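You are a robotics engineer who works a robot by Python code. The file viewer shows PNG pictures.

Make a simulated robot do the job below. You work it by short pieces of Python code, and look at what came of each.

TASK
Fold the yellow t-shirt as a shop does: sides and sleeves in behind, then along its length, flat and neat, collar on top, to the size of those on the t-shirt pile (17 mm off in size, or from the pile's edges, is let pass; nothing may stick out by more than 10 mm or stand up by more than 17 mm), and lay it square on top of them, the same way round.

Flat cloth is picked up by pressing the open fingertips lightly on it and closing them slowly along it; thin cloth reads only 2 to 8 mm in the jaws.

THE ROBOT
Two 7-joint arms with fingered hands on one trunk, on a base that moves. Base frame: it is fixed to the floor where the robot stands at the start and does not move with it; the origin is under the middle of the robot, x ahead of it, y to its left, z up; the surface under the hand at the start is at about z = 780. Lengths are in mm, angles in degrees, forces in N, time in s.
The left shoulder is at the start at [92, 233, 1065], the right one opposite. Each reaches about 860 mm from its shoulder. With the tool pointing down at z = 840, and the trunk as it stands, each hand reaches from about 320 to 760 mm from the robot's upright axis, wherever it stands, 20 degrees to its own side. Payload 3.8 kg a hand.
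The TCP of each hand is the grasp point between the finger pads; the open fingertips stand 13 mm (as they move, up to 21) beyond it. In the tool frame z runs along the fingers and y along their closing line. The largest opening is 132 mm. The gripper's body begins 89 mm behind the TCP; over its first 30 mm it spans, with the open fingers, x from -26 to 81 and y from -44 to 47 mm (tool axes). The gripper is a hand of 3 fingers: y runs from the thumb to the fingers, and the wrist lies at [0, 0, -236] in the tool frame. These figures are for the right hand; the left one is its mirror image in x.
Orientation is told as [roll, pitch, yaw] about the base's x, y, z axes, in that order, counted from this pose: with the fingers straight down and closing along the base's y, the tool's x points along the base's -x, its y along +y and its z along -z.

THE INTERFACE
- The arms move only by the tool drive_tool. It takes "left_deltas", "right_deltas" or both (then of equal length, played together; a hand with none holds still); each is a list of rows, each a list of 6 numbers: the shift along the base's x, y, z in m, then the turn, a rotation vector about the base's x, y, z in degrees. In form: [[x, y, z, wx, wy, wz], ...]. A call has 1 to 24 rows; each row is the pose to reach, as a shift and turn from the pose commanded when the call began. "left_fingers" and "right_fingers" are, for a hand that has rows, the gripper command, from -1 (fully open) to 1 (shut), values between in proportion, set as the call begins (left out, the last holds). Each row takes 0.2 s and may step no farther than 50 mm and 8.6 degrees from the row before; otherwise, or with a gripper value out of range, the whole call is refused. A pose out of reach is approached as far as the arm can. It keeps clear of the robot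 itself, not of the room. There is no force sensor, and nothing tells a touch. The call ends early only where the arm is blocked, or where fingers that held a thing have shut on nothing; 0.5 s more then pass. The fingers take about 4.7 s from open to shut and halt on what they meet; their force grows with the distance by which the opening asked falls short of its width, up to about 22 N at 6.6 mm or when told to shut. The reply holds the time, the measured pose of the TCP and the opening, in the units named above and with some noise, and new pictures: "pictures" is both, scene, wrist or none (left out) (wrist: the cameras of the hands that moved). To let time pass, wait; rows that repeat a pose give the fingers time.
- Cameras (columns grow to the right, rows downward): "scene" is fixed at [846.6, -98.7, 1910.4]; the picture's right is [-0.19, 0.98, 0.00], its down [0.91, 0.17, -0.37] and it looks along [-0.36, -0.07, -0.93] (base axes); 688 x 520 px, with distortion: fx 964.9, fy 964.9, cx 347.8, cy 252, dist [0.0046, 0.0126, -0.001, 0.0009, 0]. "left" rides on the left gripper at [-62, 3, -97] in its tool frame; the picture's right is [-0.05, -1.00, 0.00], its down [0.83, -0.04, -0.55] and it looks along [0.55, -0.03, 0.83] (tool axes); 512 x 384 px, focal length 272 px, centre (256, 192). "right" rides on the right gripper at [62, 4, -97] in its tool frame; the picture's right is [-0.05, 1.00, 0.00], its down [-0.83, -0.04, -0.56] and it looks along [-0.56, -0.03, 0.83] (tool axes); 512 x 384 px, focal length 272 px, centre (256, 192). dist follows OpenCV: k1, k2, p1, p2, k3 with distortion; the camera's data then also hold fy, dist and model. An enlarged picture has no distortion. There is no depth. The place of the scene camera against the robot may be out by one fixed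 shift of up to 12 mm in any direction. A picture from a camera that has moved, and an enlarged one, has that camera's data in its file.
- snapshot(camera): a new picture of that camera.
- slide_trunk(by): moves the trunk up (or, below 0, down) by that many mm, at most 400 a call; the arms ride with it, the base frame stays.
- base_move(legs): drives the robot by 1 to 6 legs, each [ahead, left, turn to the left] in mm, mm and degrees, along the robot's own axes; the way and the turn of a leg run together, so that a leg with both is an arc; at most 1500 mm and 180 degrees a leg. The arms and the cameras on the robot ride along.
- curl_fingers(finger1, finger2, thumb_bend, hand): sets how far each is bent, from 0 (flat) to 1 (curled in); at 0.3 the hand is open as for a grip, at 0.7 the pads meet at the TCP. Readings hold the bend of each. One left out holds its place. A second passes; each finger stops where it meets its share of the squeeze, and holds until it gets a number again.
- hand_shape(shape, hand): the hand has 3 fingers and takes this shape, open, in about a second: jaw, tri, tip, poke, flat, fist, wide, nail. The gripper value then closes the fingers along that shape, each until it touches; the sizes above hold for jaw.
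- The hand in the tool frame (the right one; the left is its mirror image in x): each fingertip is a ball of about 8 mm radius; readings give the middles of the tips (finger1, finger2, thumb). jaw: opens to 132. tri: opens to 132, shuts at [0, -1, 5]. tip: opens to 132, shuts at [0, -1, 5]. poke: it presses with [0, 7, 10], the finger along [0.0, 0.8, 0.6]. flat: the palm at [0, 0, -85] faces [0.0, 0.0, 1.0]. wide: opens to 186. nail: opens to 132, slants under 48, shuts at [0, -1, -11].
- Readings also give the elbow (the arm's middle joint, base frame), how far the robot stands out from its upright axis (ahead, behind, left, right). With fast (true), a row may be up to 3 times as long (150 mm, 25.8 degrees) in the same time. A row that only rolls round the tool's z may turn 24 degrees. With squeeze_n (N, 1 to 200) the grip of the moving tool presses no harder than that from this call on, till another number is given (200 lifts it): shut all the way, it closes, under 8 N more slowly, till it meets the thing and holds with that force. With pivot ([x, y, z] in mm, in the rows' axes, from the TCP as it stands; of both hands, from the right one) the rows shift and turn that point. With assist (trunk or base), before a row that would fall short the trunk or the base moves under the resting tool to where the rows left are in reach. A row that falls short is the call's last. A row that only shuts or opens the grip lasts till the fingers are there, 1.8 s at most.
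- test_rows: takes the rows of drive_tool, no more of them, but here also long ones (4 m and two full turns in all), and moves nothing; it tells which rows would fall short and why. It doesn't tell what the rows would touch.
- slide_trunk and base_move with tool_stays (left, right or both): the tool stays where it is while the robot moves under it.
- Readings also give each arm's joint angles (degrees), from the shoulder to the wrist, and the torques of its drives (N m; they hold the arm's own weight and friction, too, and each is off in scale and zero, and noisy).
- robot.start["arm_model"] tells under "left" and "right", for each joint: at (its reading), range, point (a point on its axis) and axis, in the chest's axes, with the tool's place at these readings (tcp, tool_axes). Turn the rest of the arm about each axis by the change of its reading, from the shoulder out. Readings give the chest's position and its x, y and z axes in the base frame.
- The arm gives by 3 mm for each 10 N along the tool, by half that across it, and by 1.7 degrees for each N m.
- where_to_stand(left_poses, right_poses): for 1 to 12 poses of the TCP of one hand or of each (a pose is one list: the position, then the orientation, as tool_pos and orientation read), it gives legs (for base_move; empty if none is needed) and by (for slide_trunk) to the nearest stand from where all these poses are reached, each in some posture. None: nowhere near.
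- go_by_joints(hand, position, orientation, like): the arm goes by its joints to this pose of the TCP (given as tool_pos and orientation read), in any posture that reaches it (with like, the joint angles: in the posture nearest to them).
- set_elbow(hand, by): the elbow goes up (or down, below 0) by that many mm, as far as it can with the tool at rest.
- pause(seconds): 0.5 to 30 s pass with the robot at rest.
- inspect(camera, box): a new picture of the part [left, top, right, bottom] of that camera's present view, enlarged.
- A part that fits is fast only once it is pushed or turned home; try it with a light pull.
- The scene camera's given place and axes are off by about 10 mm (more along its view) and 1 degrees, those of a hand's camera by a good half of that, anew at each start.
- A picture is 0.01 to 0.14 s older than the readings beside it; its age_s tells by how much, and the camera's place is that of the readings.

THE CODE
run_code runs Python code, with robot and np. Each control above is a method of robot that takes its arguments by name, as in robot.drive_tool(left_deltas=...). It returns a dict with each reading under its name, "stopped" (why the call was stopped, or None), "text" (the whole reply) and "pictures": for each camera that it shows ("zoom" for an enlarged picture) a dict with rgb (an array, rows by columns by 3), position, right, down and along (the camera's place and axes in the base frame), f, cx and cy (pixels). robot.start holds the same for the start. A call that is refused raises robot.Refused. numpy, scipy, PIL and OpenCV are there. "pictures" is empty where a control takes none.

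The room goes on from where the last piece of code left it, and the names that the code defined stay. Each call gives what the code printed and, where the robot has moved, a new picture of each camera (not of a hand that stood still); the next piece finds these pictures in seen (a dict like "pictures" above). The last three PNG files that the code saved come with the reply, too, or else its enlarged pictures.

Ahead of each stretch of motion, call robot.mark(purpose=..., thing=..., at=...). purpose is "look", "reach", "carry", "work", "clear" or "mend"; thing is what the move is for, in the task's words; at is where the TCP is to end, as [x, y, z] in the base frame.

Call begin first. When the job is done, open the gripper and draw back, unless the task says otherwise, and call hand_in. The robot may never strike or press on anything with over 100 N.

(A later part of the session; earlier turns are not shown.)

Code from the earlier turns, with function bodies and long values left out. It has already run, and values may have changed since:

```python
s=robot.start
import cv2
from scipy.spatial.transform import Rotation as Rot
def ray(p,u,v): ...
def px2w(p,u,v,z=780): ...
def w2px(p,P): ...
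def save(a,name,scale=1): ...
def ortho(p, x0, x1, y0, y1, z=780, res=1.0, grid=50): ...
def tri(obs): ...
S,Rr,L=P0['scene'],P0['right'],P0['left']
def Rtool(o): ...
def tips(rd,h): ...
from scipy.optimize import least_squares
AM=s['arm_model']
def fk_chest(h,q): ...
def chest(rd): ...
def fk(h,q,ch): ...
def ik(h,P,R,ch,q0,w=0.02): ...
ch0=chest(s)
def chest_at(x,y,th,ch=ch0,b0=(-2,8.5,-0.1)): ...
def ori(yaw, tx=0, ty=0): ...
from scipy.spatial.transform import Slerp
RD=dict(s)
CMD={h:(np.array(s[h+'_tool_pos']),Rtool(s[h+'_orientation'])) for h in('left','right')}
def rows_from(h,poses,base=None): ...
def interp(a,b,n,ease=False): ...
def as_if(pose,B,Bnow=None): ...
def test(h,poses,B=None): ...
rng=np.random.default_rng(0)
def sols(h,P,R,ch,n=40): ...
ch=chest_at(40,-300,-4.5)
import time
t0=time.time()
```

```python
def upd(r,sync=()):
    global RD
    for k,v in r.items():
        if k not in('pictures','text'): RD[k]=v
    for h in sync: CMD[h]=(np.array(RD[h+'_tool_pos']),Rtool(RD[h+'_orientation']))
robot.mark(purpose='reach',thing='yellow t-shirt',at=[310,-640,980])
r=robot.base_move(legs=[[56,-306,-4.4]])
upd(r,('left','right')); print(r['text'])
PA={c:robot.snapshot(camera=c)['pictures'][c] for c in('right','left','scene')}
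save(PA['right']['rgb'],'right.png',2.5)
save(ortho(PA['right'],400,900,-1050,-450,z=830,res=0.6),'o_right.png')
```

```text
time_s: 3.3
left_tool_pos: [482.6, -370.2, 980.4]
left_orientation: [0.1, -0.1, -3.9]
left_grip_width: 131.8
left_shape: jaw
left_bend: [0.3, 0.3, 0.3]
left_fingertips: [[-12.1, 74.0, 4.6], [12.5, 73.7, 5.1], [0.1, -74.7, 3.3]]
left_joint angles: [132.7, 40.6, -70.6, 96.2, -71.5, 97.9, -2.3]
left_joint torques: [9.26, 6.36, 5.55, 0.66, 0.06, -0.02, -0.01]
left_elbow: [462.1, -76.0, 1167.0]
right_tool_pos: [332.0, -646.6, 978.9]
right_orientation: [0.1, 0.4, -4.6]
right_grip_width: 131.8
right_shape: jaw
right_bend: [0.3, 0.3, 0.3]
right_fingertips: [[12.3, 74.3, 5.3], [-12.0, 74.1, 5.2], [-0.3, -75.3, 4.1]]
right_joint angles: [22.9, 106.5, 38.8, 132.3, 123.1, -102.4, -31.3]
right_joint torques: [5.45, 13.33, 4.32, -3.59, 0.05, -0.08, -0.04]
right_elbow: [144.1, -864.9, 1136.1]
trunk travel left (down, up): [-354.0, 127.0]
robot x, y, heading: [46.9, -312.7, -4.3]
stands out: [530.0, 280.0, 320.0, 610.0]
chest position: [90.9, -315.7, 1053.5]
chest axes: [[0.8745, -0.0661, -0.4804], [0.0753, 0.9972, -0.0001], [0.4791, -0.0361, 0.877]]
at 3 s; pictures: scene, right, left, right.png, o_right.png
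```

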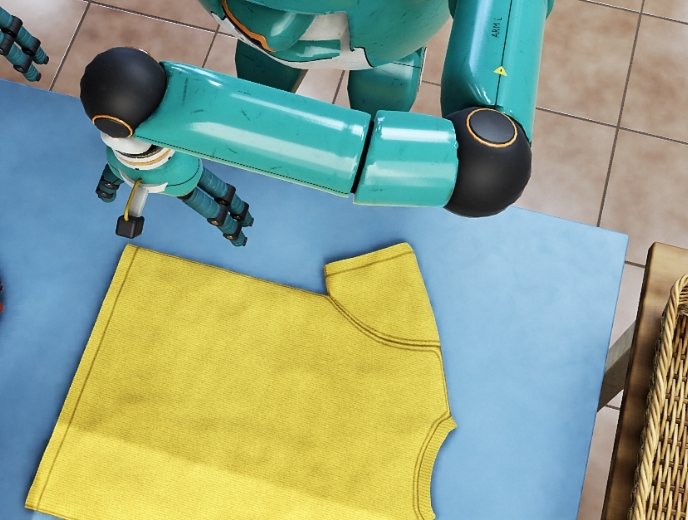

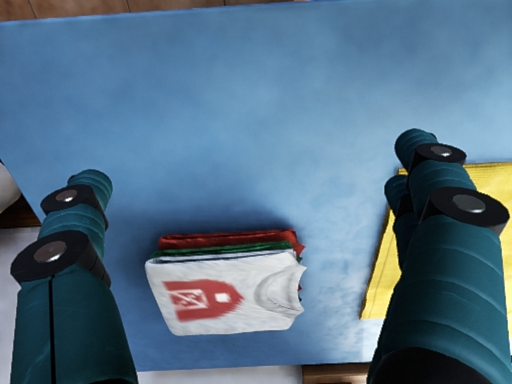

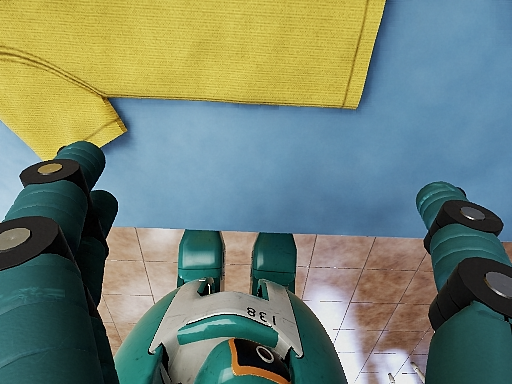

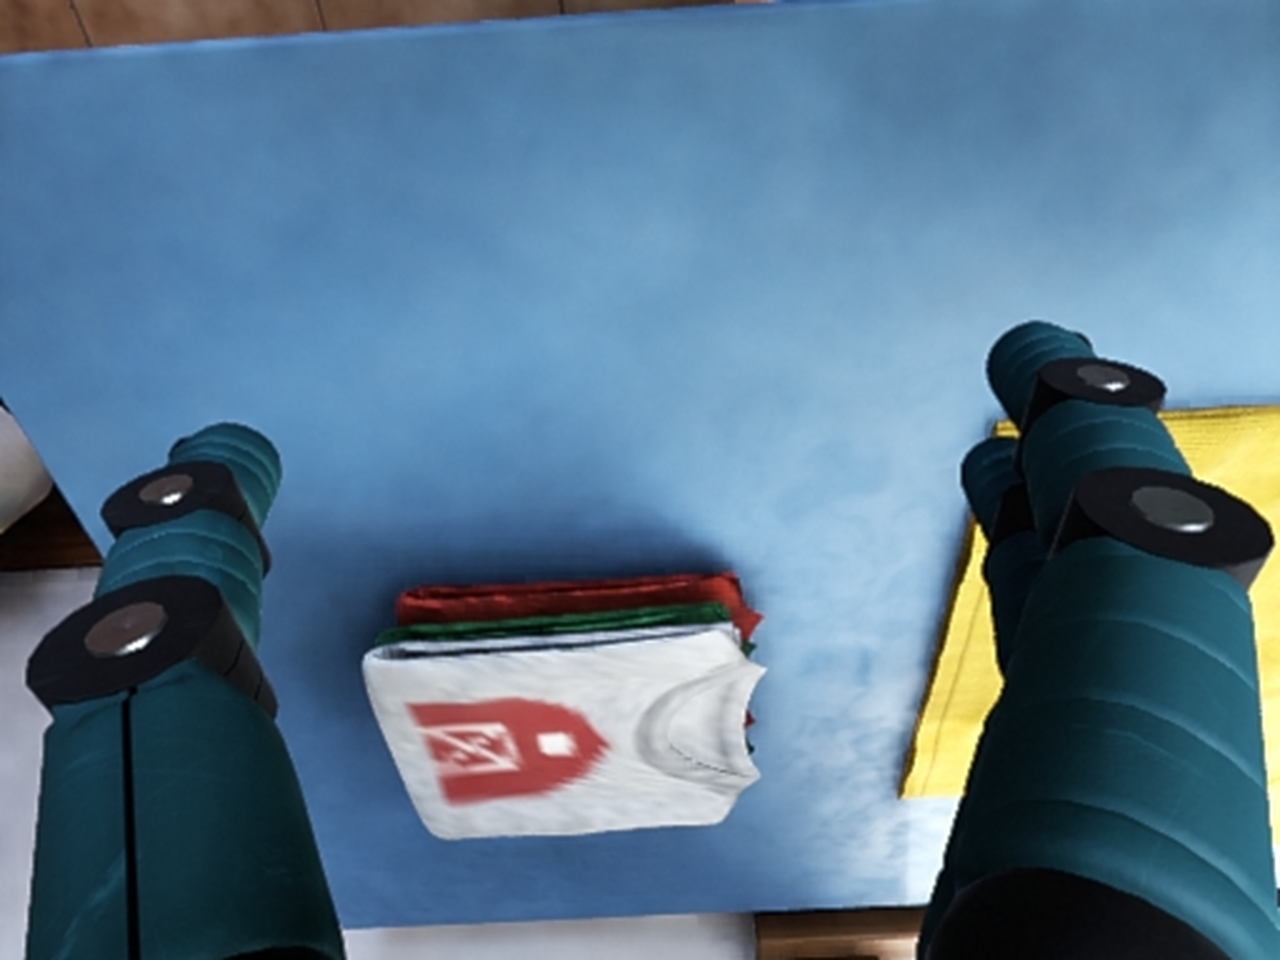

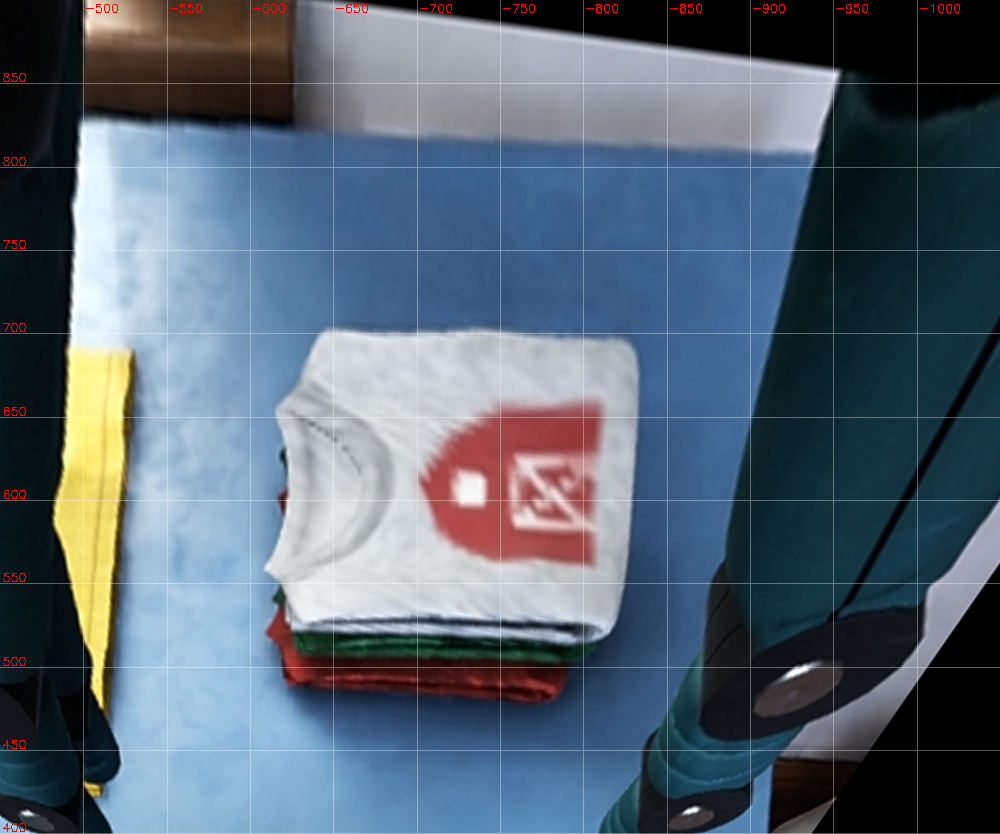

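```python
r=robot.inspect(camera='right',box=[135,215,315,350]); ZP=r['pictures']['zoom']; save(ZP['rgb'],'z1.png',2.5)
r=robot.inspect(camera='right',box=[235,220,315,280]); ZP2=r['pictures']['zoom']; save(ZP2['rgb'],'z2.png',2)
r=robot.inspect(camera='right',box=[135,220,215,280]); ZP3=r['pictures']['zoom']; save(ZP3['rgb'],'z3.png',2)
print({a:(b if a!='rgb' else b.shape) for a,b in ZP.items()})
```

```text
{'position': array([ 271.3, -638. , 1076.3]), 'right': array([0.1307, 0.9914, 0.0022]), 'down': array([ 0.8281, -0.1104,  0.5497]), 'along': array([ 0.5452, -0.0701, -0.8354]), 'f': 774.2, 'cx': 344.2, 'cy': -65.4, 'age_s': 0.091, 'rgb': (384, 512, 3)}
at 3 s; pictures: z1.png, z2.png, z3.png
```

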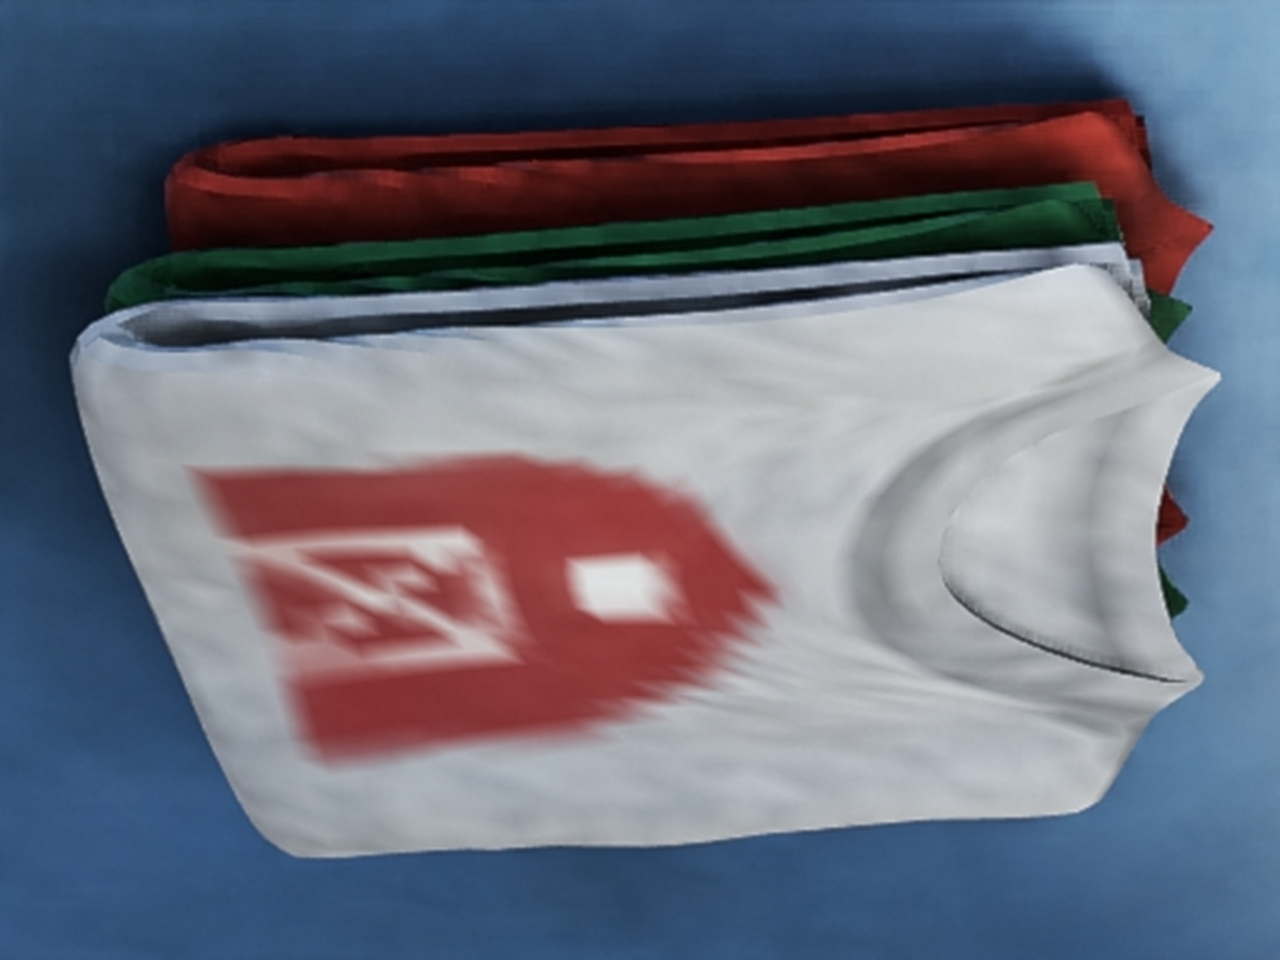

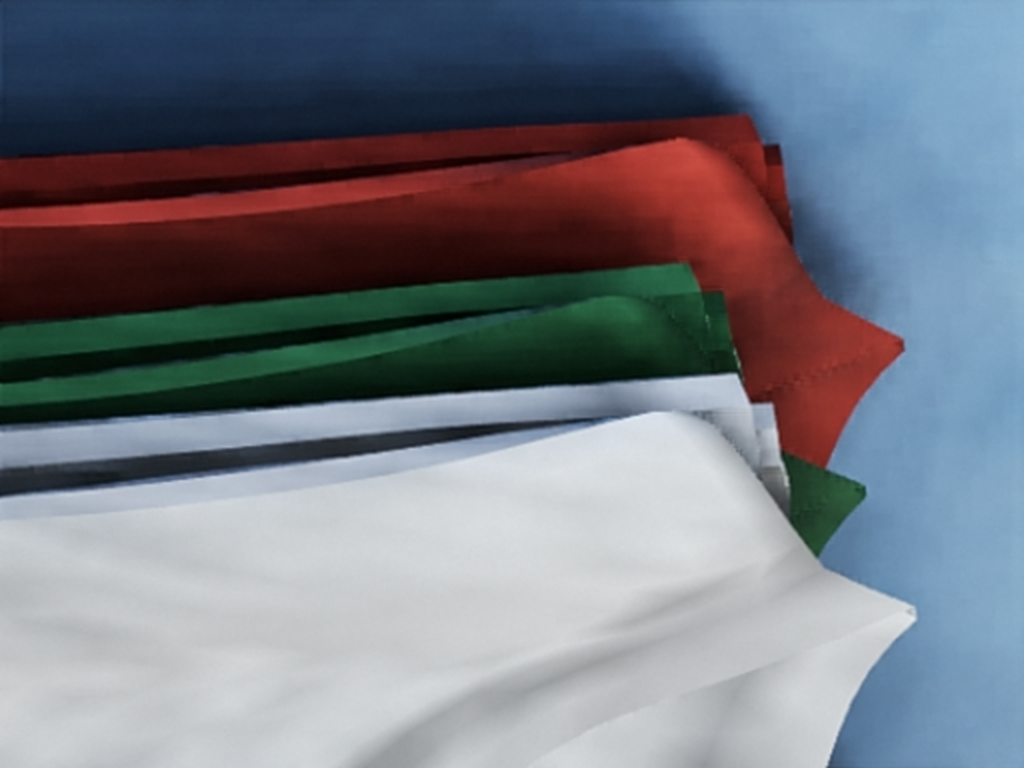

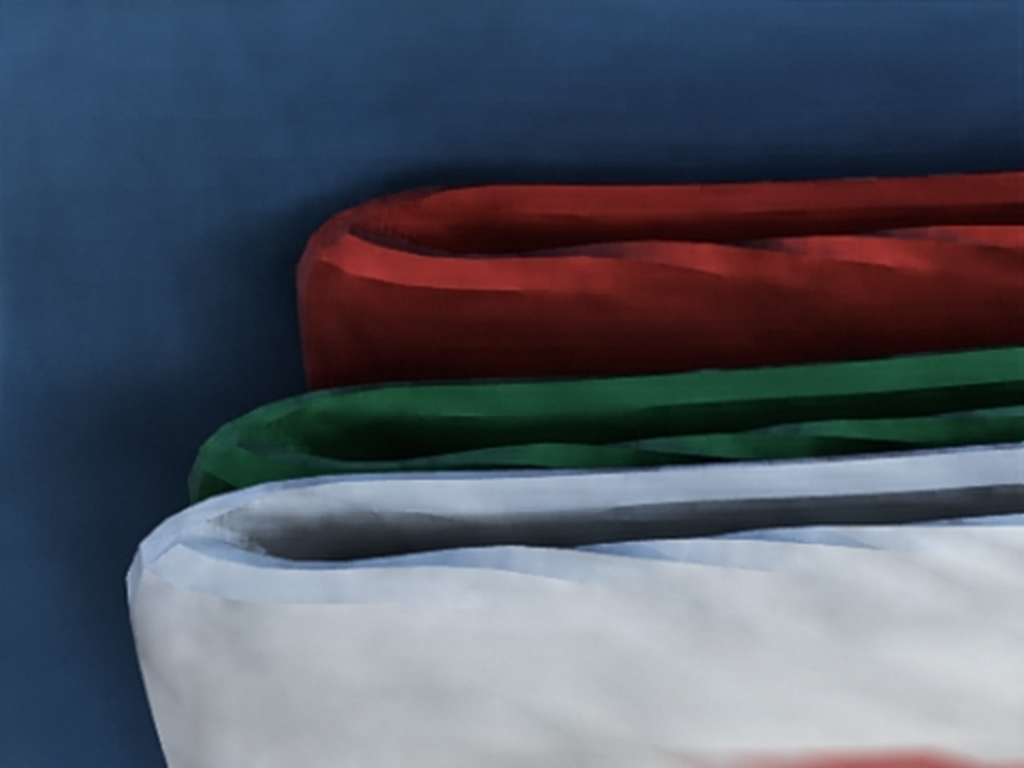

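```python
F={'red':dict(cn=(1213,228),cf=(1188,522),hn=(1127,98),fn=(165,185)),
   'green':dict(cn=(1192,305),cf=(1188,603),hn=(1096,181),fn=(105,297)),
   'white':dict(cn=(1221,376),cf=(1203,679),hn=(1121,243),fn=(70,357))}
for hh in (12,15,18,21):
  print('h',hh)
  for i,(k,f) in enumerate(F.items()):
    z0=780+i*hh
    W={a:px2w(ZP,u/2.5,v/2.5,z0+{'cn':0.6,'cf':0.6,'hn':0.1,'fn':0.5}[a]*hh) for a,(u,v) in f.items()}
    print('  ',k,{a:w[:2].round(0).tolist() for a,w in W.items()},'collar',round(np.linalg.norm(W['cn']-W['cf']),1),'len',round(np.linalg.norm(W['hn']-W['fn']),1))
  zt=780+3*hh
  print('   white far edge',[px2w(ZP,u/2.5,v/2.5,zt-2)[:2].round(0).tolist() for u,v in((300,857),(680,846),(1080,812))],'fold',[px2w(ZP,u/2.5,v/2.5,zt-hh*0.3)[:2].round(0).tolist() for u,v in((80,400),(160,620),(255,820))])
print('yellow collar tips',px2w(S,457,427,784),px2w(S,436,517,784))
print('hem far',tri([(Rr,173,337),(PA['right'],360.3,319)]))
print('hem near',tri([(Rr,139,205),(PA['right'],398.5,168),(PA['left'],358,109)]))
print('armpit',tri([(Rr,330,205.5),(L,456,59),(PA['left'],106,96)]))
print('red tip',px2w(S,3,284,790), px2w(S,4,307,790))
save(np.hstack([cv2.resize(Rr['rgb'][235:370,0:60],None,fx=6,fy=6,interpolation=cv2.INTER_CUBIC),cv2.resize(S['rgb'][230:365,0:60],None,fx=6,fy=6,interpolation=cv2.INTER_CUBIC)]),'z1.png')
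```

```text
h 12
   red {'cn': [565.0, -603.0], 'cf': [660.0, -612.0], 'hn': [533.0, -618.0], 'fn': [526.0, -814.0]} collar 94.8 len 195.9
   green {'cn': [574.0, -609.0], 'cf': [673.0, -614.0], 'hn': [543.0, -626.0], 'fn': [544.0, -829.0]} collar 98.8 len 202.6
   white {'cn': [583.0, -605.0], 'cf': [685.0, -613.0], 'hn': [549.0, -623.0], 'fn': [548.0, -833.0]} collar 102.3 len 210.4
   white far edge [[725.0, -837.0], [732.0, -743.0], [731.0, -644.0]] fold [[558.0, -834.0], [630.0, -842.0], [710.0, -845.0]]
h 15
   red {'cn': [564.0, -603.0], 'cf': [657.0, -612.0], 'hn': [533.0, -618.0], 'fn': [525.0, -813.0]} collar 94.2 len 195.0
   green {'cn': [569.0, -610.0], 'cf': [666.0, -614.0], 'hn': [540.0, -626.0], 'fn': [540.0, -826.0]} collar 97.1 len 199.4
   white {'cn': [573.0, -606.0], 'cf': [672.0, -613.0], 'hn': [542.0, -623.0], 'fn': [540.0, -828.0]} collar 99.3 len 204.6
   white far edge [[709.0, -831.0], [717.0, -740.0], [715.0, -644.0]] fold [[549.0, -828.0], [619.0, -835.0], [696.0, -838.0]]
h 18
   red {'cn': [562.0, -603.0], 'cf': [655.0, -612.0], 'hn': [533.0, -618.0], 'fn': [524.0, -812.0]} collar 93.6 len 194.2
   green {'cn': [564.0, -610.0], 'cf': [659.0, -615.0], 'hn': [537.0, -626.0], 'fn': [535.0, -823.0]} collar 95.4 len 196.2
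   white {'cn': [564.0, -607.0], 'cf': [660.0, -614.0], 'hn': [536.0, -624.0], 'fn': [532.0, -822.0]} collar 96.3 len 198.8
   white far edge [[694.0, -824.0], [701.0, -736.0], [699.0, -644.0]] fold [[540.0, -822.0], [608.0, -829.0], [683.0, -832.0]]
h 21
   red {'cn': [560.0, -603.0], 'cf': [653.0, -612.0], 'hn': [532.0, -618.0], 'fn': [522.0, -811.0]} collar 93.0 len 193.3
   green {'cn': [559.0, -611.0], 'cf': [652.0, -615.0], 'hn': [534.0, -627.0], 'fn': [531.0, -819.0]} collar 93.6 len 193.1
   white {'cn': [555.0, -608.0], 'cf': [648.0, -615.0], 'hn': [529.0, -624.0], 'fn': [524.0, -817.0]} collar 93.3 len 193.0
   white far edge [[678.0, -817.0], [685.0, -732.0], [683.0, -644.0]] fold [[531.0, -816.0], [597.0, -823.0], [669.0, -826.0]]
yellow collar tips [600.6265993  -15.54479045 784.        ] [706.39327023 -23.92276362 784.        ]
hem far (array([ 781.7, -503.9,  778.2]), [array([ 0.1, -1.2]), array([0.3, 1.2])])
hem near (array([ 455.6, -480.4,  777.5]), [array([-2.5, -1.6]), array([1.8, 0.7]), array([-0.9, -2.1])])
armpit (array([ 473.4, -217.1,  784.6]), [array([2.7, 2.7]), array([-2.5,  2.4]), array([ 5.2, -0.3])])
red tip [ 531.94774664 -591.7134297   790.        ] [ 560.28257109 -581.07041075  790.        ]
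at 3 s; pictures: z1.png
```

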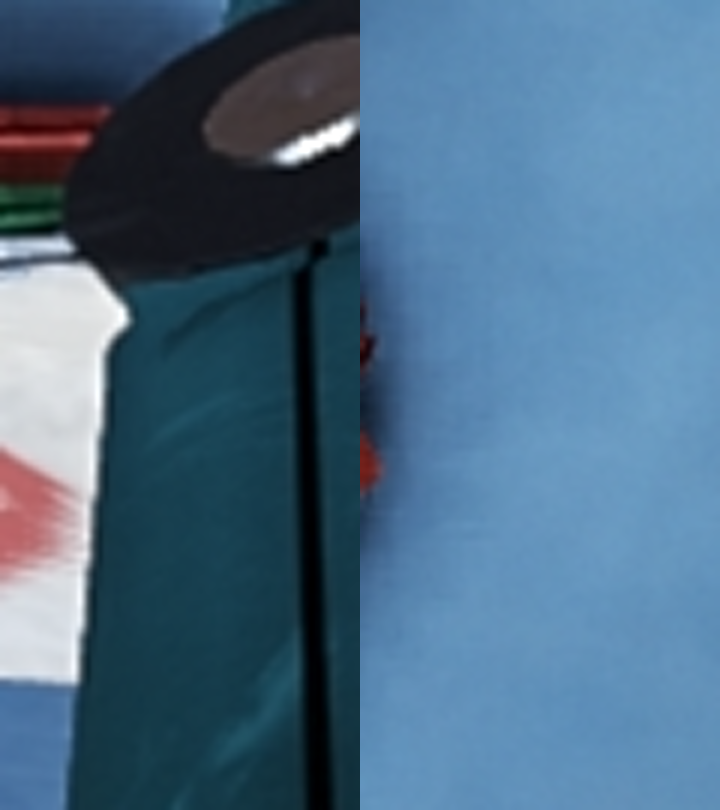

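```python
print(tri([(Rr,13.5,320.5),(ZP,780/2.5,597/2.5)]))
print(tri([(Rr,11.5,320.5),(ZP,780/2.5,597/2.5)]))
print(tri([(Rr,15.5,320.5),(ZP,780/2.5,597/2.5)]))
ims=[]
for z in (815,825,835,845):
    a=ortho(Rr,520,740,-780,-660,z=z,res=0.5,grid=0); b=ortho(ZP,520,740,-780,-660,z=z,res=0.5,grid=0)
    ims.append(np.vstack([a,b]))
save(np.hstack(ims),'z1.png')
```

```text
(array([ 618.6, -699.4,  832.9]), [array([ 0.6, -3. ]), array([1. , 8.9])])
(array([ 615.1, -698.8,  835.2]), [array([ 0.6, -3. ]), array([1. , 8.7])])
(array([ 622.2, -700. ,  830.5]), [array([ 0.6, -3.1]), array([1. , 9.1])])
at 3 s; pictures: z1.png
```

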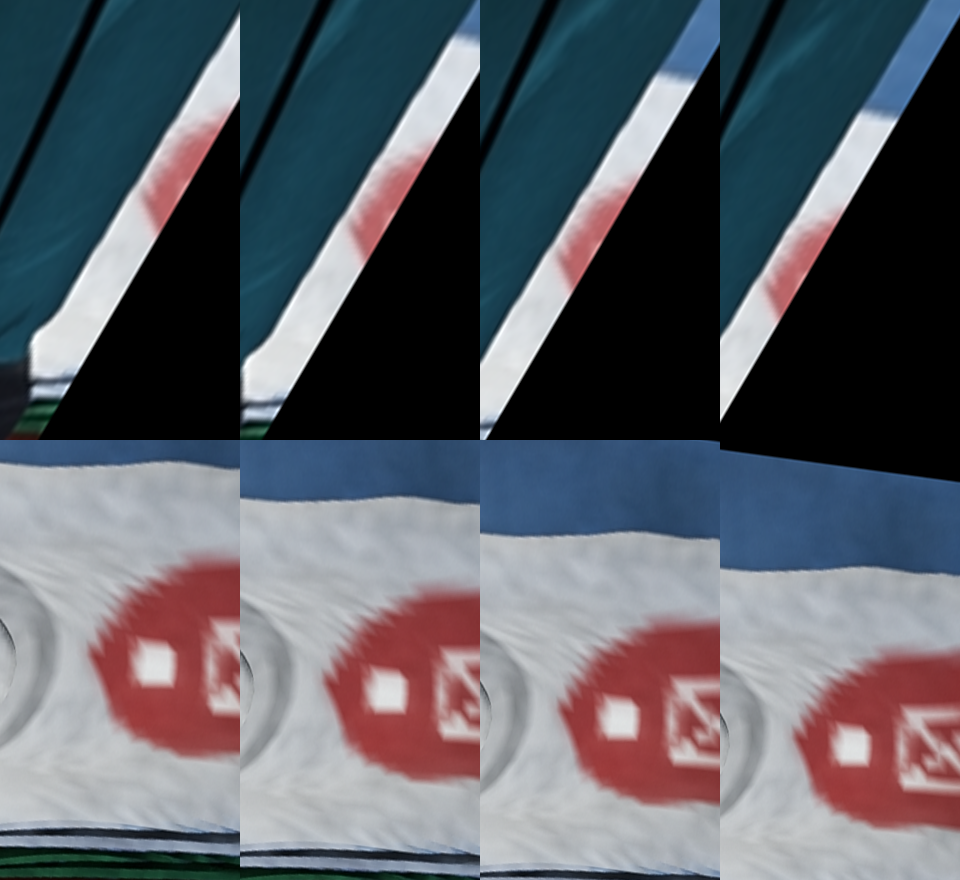

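```python
def gv(w): return float(np.clip(1-2*w/132,-1,1))
LOG=[]
def drive(L=None,R=None,lf=None,rf=None,pictures=None,quiet=False,**kw):
    a={}
    if L is not None and R is not None:
        n=max(len(L),len(R)); L=list(L)+[L[-1]]*(n-len(L)); R=list(R)+[R[-1]]*(n-len(R))
    if L is not None: a['left_deltas']=rows_from('left',L)
    if R is not None: a['right_deltas']=rows_from('right',R)
    if lf is not None: a['left_fingers']=lf
    if rf is not None: a['right_fingers']=rf
    if pictures: a['pictures']=pictures
    r=robot.drive_tool(**a,**kw); upd(r); LOG.append({k:v for k,v in r.items() if k!='pictures'})
    for h,ps in(('left',L),('right',R)):
        if ps is None: continue
        CMD[h]=(np.array(ps[-1][0],float),ps[-1][1])
        if r['stopped']: CMD[h]=(np.array(RD[h+'_tool_pos']),Rtool(RD[h+'_orientation']))
        if not quiet:
            print(h,'t',RD['time_s'],'pos',RD[h+'_tool_pos'],'err',(np.array(RD[h+'_tool_pos'])-ps[-1][0]).round(1),'ori',RD[h+'_orientation'],'w',RD[h+'_grip_width'],'tips',RD[h+'_fingertips'],'\n   q',RD[h+'_joint angles'],'tau',RD[h+'_joint torques'])
    if r['stopped']: print('STOPPED',r['stopped'],r['text'])
    return r
def pose(P,R): return (np.array(P,float),R)
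def snap(*cs): return {c:robot.snapshot(camera=c)['pictures'][c] for c in cs}
YAW=85.5
tgt=pose([420,-160,930],ori(YAW))
path=interp(CMD['left'],tgt,14,ease=True)
print(test('left',path))
```

```text
every row is in reach
left fingertips at the last pose, as now bent (base frame): [[347.0, -142.0, 925.0], [345.0, -166.0, 925.0], [494.0, -166.0, 926.0]]
at 3 s; pictures: scene
```

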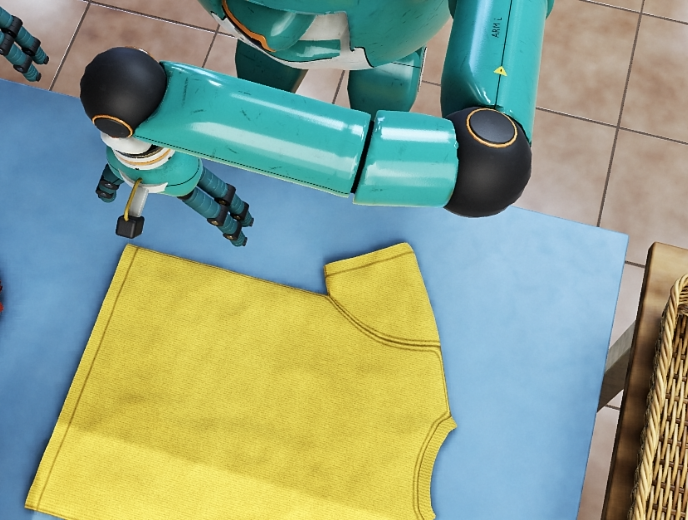

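```python
tgt=pose([412,-146,880],ori(YAW))
robot.mark(purpose='reach',thing='yellow t-shirt, near sleeve',at=[412,-146,800])
r=drive(L=interp(CMD['left'],tgt,17,ease=True),lf=gv(42))
chn=chest(RD)
best=None
for P in ([478,-445,930],[478,-445,798],[600,-455,815]):
    for m,q,el in sols('right',P,ori(-94.5),chn,25)[:5]: print(P,round(m),q.round(0),el.round(0))
```

```text
left t 7.2 pos [411.0, -145.6, 879.8] err [-1.   0.4 -0.2] ori [0.1, 0.0, 85.5] w 41.3 tips [[-12.0, 28.2, 5.4], [11.6, 28.7, 5.7], [0.0, -29.7, 3.6]] 
   q [120.1, 84.5, -78.0, 140.0, -76.0, 83.4, 81.7] tau [5.43, 3.93, 4.4, 0.74, -0.08, 0.04, -0.06]
[478, -445, 930] 28 [132.  63. -83. 114. 109. -87.  79.] [ 372. -724. 1173.]
[478, -445, 930] 27 [ 131.   63.  -81.  114.  -71.   88. -101.] [ 373. -725. 1169.]
[478, -445, 930] 11 [ 159.   59. -118.  114.  -56.   66. -112.] [ 333. -684. 1272.]
[478, -445, 930] 7 [ 108.   55.  -51.  114.   99. -108.   84.] [ 399. -717. 1070.]
[478, -445, 930] 3 [ 167.   55. -130.  113.  -49.   59. -117.] [ 318. -659. 1302.]
[478, -445, 798] 27 [ 142.   54. -119.  117.  105.  -55.   80.] [ 387. -676. 1200.]
[478, -445, 798] 27 [108.  58. -76. 117.  89. -85.  83.] [ 391. -730. 1061.]
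[478, -445, 798] 27 [114.  59. -84. 117. -89.  79. -97.] [ 392. -726. 1088.]
[478, -445, 798] 27 [117.  59. -88. 117.  92. -77.  83.] [ 392. -724. 1100.]
[478, -445, 798] 27 [119.  59. -91. 117.  93. -75.  83.] [ 392. -721. 1110.]
[600, -455, 815] 42 [126.  51. -99.  87. 105. -73.  60.] [ 412. -674. 1130.]
[600, -455, 815] 30 [ 113.   51.  -79.   87.  -87.   85. -118.] [ 414. -688. 1073.]
[600, -455, 815] 27 [ 139.   47. -120.   87.  -60.   61. -126.] [ 407. -642. 1183.]
[600, -455, 815] 19 [ 103.   47.  -63.   87.  -96.   96. -119.] [ 413. -687. 1025.]
[600, -455, 815] 13 [  98.   44.  -53.   87. -103.  102. -120.] [ 411. -680.  995.]
at 7 s; pictures: scene, left
```

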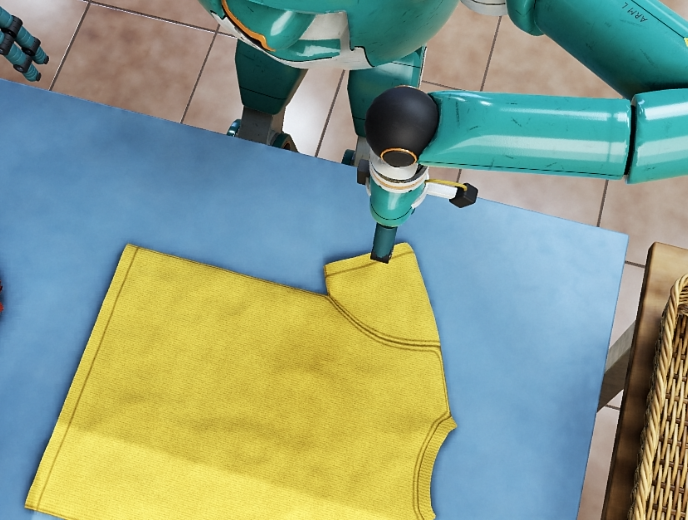

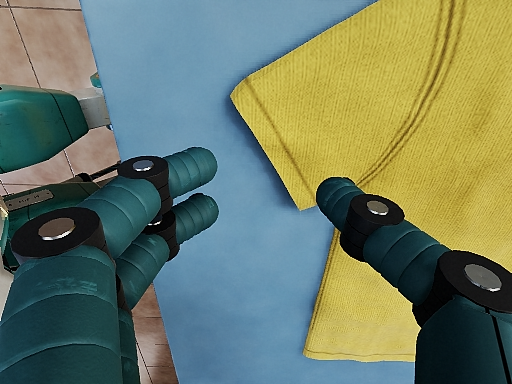

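```python
PB=dict(seen); RB=dict(RD)
qa=np.array(RD['right_joint angles']); 
qb,e,ea=ik('right',np.array([478,-450,945]),ori(-94.5),chn,np.array([122,60,-68,114,105,-95,80.]))
print(qb.round(0),e)
for u in np.linspace(0,1,9):
    p,R,pts=fk('right',qa+(qb-qa)*u,chn); print(round(u,2),p.round(0),R[:,2].round(2),pts[3].round(0))
```

```text
[122.  62. -68. 113. 107. -97.  81.] 0.00019042853059568607
0.0 [ 332. -648.  979.] [-0.01  0.   -1.  ] [ 144. -866. 1137.]
0.12 [ 352. -645.  971.] [ 0.01  0.11 -0.99] [ 153. -873. 1107.]
0.25 [ 375. -632.  961.] [ 0.01  0.2  -0.98] [ 175. -873. 1079.]
0.38 [ 399. -609.  953.] [-0.    0.27 -0.96] [ 207. -867. 1058.]
0.5 [ 421. -578.  947.] [-0.03  0.3  -0.95] [ 246. -853. 1049.]
0.62 [ 439. -541.  943.] [-0.06  0.29 -0.95] [ 288. -831. 1052.]
0.75 [ 454. -505.  942.] [-0.07  0.24 -0.97] [ 327. -802. 1069.]
0.88 [ 466. -473.  942.] [-0.05  0.14 -0.99] [ 359. -768. 1098.]
1.0 [ 478. -450.  945.] [ 0. -0. -1.] [ 381. -729. 1138.]
at 7 s; pictures: none, as the robot has not moved
```

```python
robot.mark(purpose='reach',thing='yellow t-shirt, near hem corner',at=[478,-450,800])
r=robot.go_by_joints(hand='right',position=[478,-450,945],orientation=[0,0,-94.5],like=[float(x) for x in qb.round(0)])
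upd(r,('right',)); print(r['text'])
CMD['right']=pose([478,-450,945],ori(-94.5))
PC=snap('right','left','scene'); RC=dict(RD)
save(PC['right']['rgb'],'right.png',2.5)
```

```text
time_s: 11.2
left_tool_pos: [411.4, -146.0, 880.3]
left_orientation: [0.0, 0.0, 85.4]
left_grip_width: 41.3
left_shape: jaw
left_bend: [0.57, 0.57, 0.58]
left_fingertips: [[-12.0, 28.2, 5.4], [11.6, 28.7, 5.7], [0.0, -29.7, 3.6]]
left_joint angles: [122.5, 84.6, -80.4, 139.9, -75.7, 82.6, 81.3]
left_joint torques: [5.77, 3.66, 4.17, 0.62, 0.07, 0.1, 0.02]
left_elbow: [361.9, 146.8, 1148.0]
right_tool_pos: [478.5, -449.6, 945.2]
right_orientation: [0.1, 0.0, -94.3]
right_grip_width: 131.8
right_shape: jaw
right_bend: [0.3, 0.3, 0.3]
right_fingertips: [[12.3, 74.3, 5.3], [-12.0, 74.1, 5.2], [-0.3, -75.3, 4.1]]
right_joint angles: [124.5, 62.7, -70.6, 113.3, 107.4, -95.1, 80.0]
right_joint torques: [15.87, 4.05, 5.59, -3.15, -0.05, -0.11, -0.06]
right_elbow: [377.8, -730.0, 1145.9]
trunk travel left (down, up): [-354.0, 127.0]
robot x, y, heading: [46.9, -312.9, -4.3]
stands out: [530.0, 280.0, 550.0, 450.0]
chest position: [90.5, -315.9, 1053.6]
chest axes: [[0.8747, -0.066, -0.4801], [0.0753, 0.9972, 0.0], [0.4787, -0.0361, 0.8772]]
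at 11 s; pictures: scene, right, right.png
```

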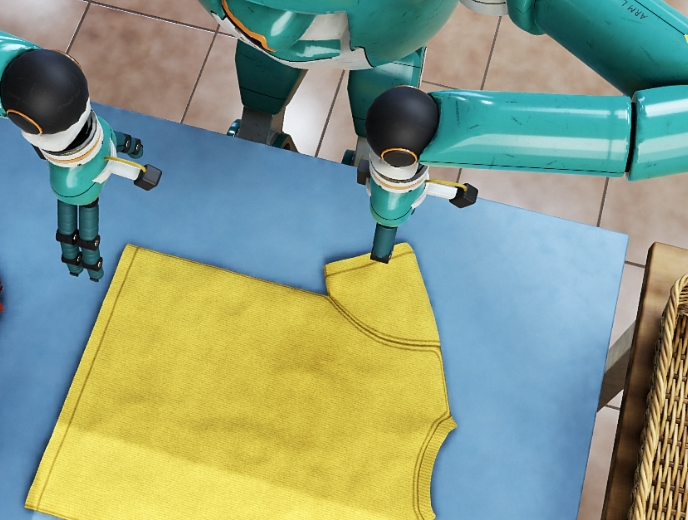

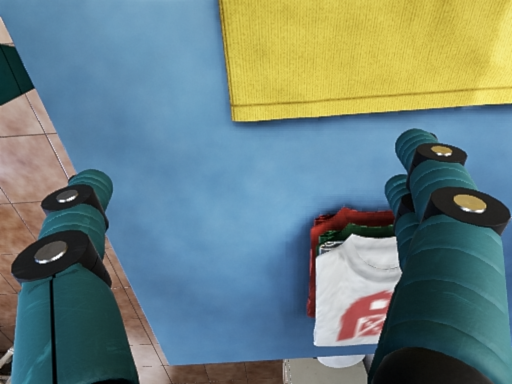

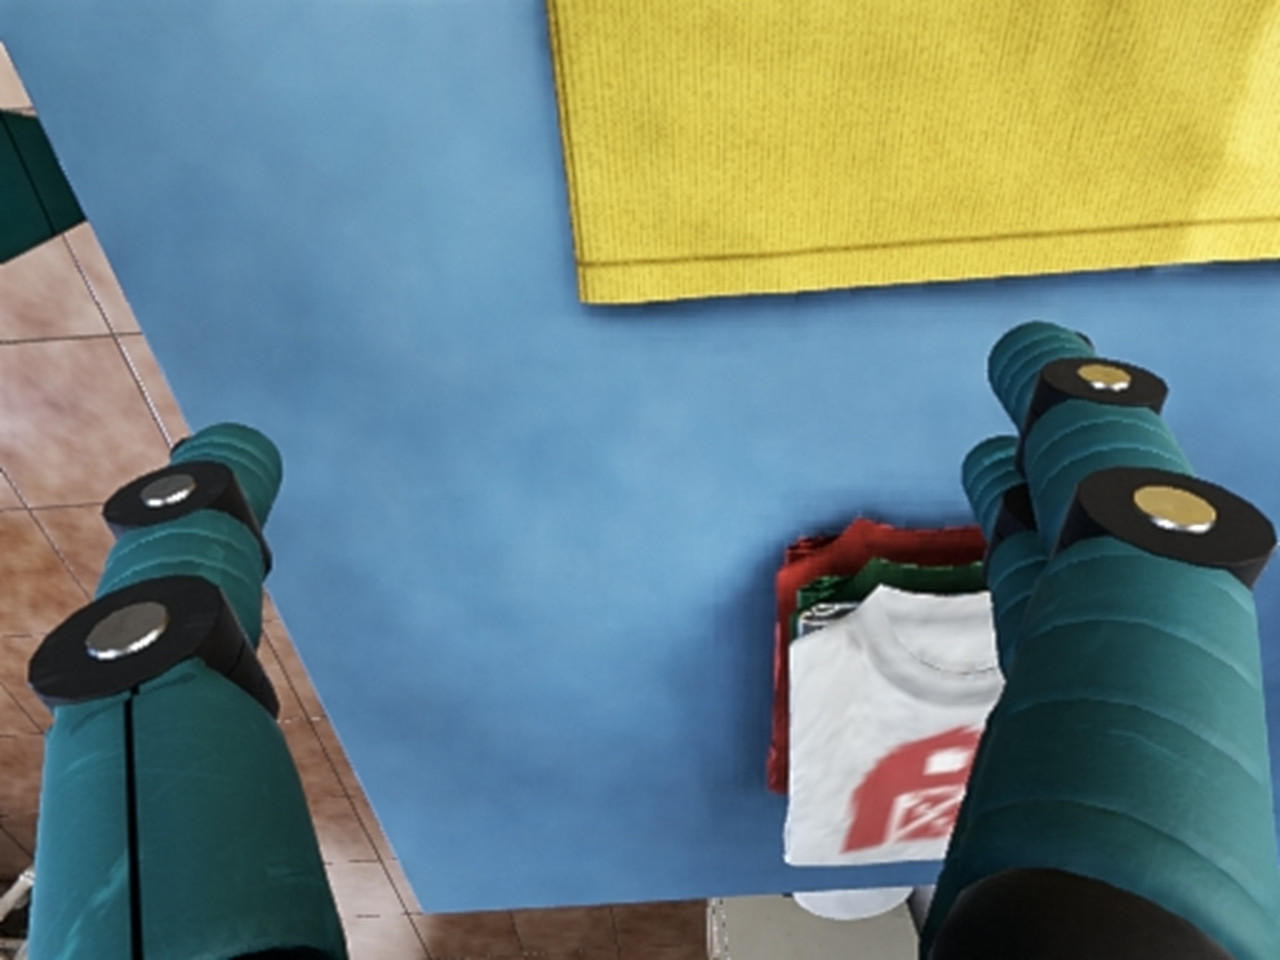

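```python
r=robot.inspect(camera='right',box=[270,200,430,360]); ZQ=r['pictures']['zoom']; save(ZQ['rgb'],'z1.png',2.5)
save(PC['left']['rgb'],'left.png',2.5)
save(PA['left']['rgb'],'left0.png',2.5)
```

```text
at 11 s; pictures: z1.png, left.png, left0.png
```

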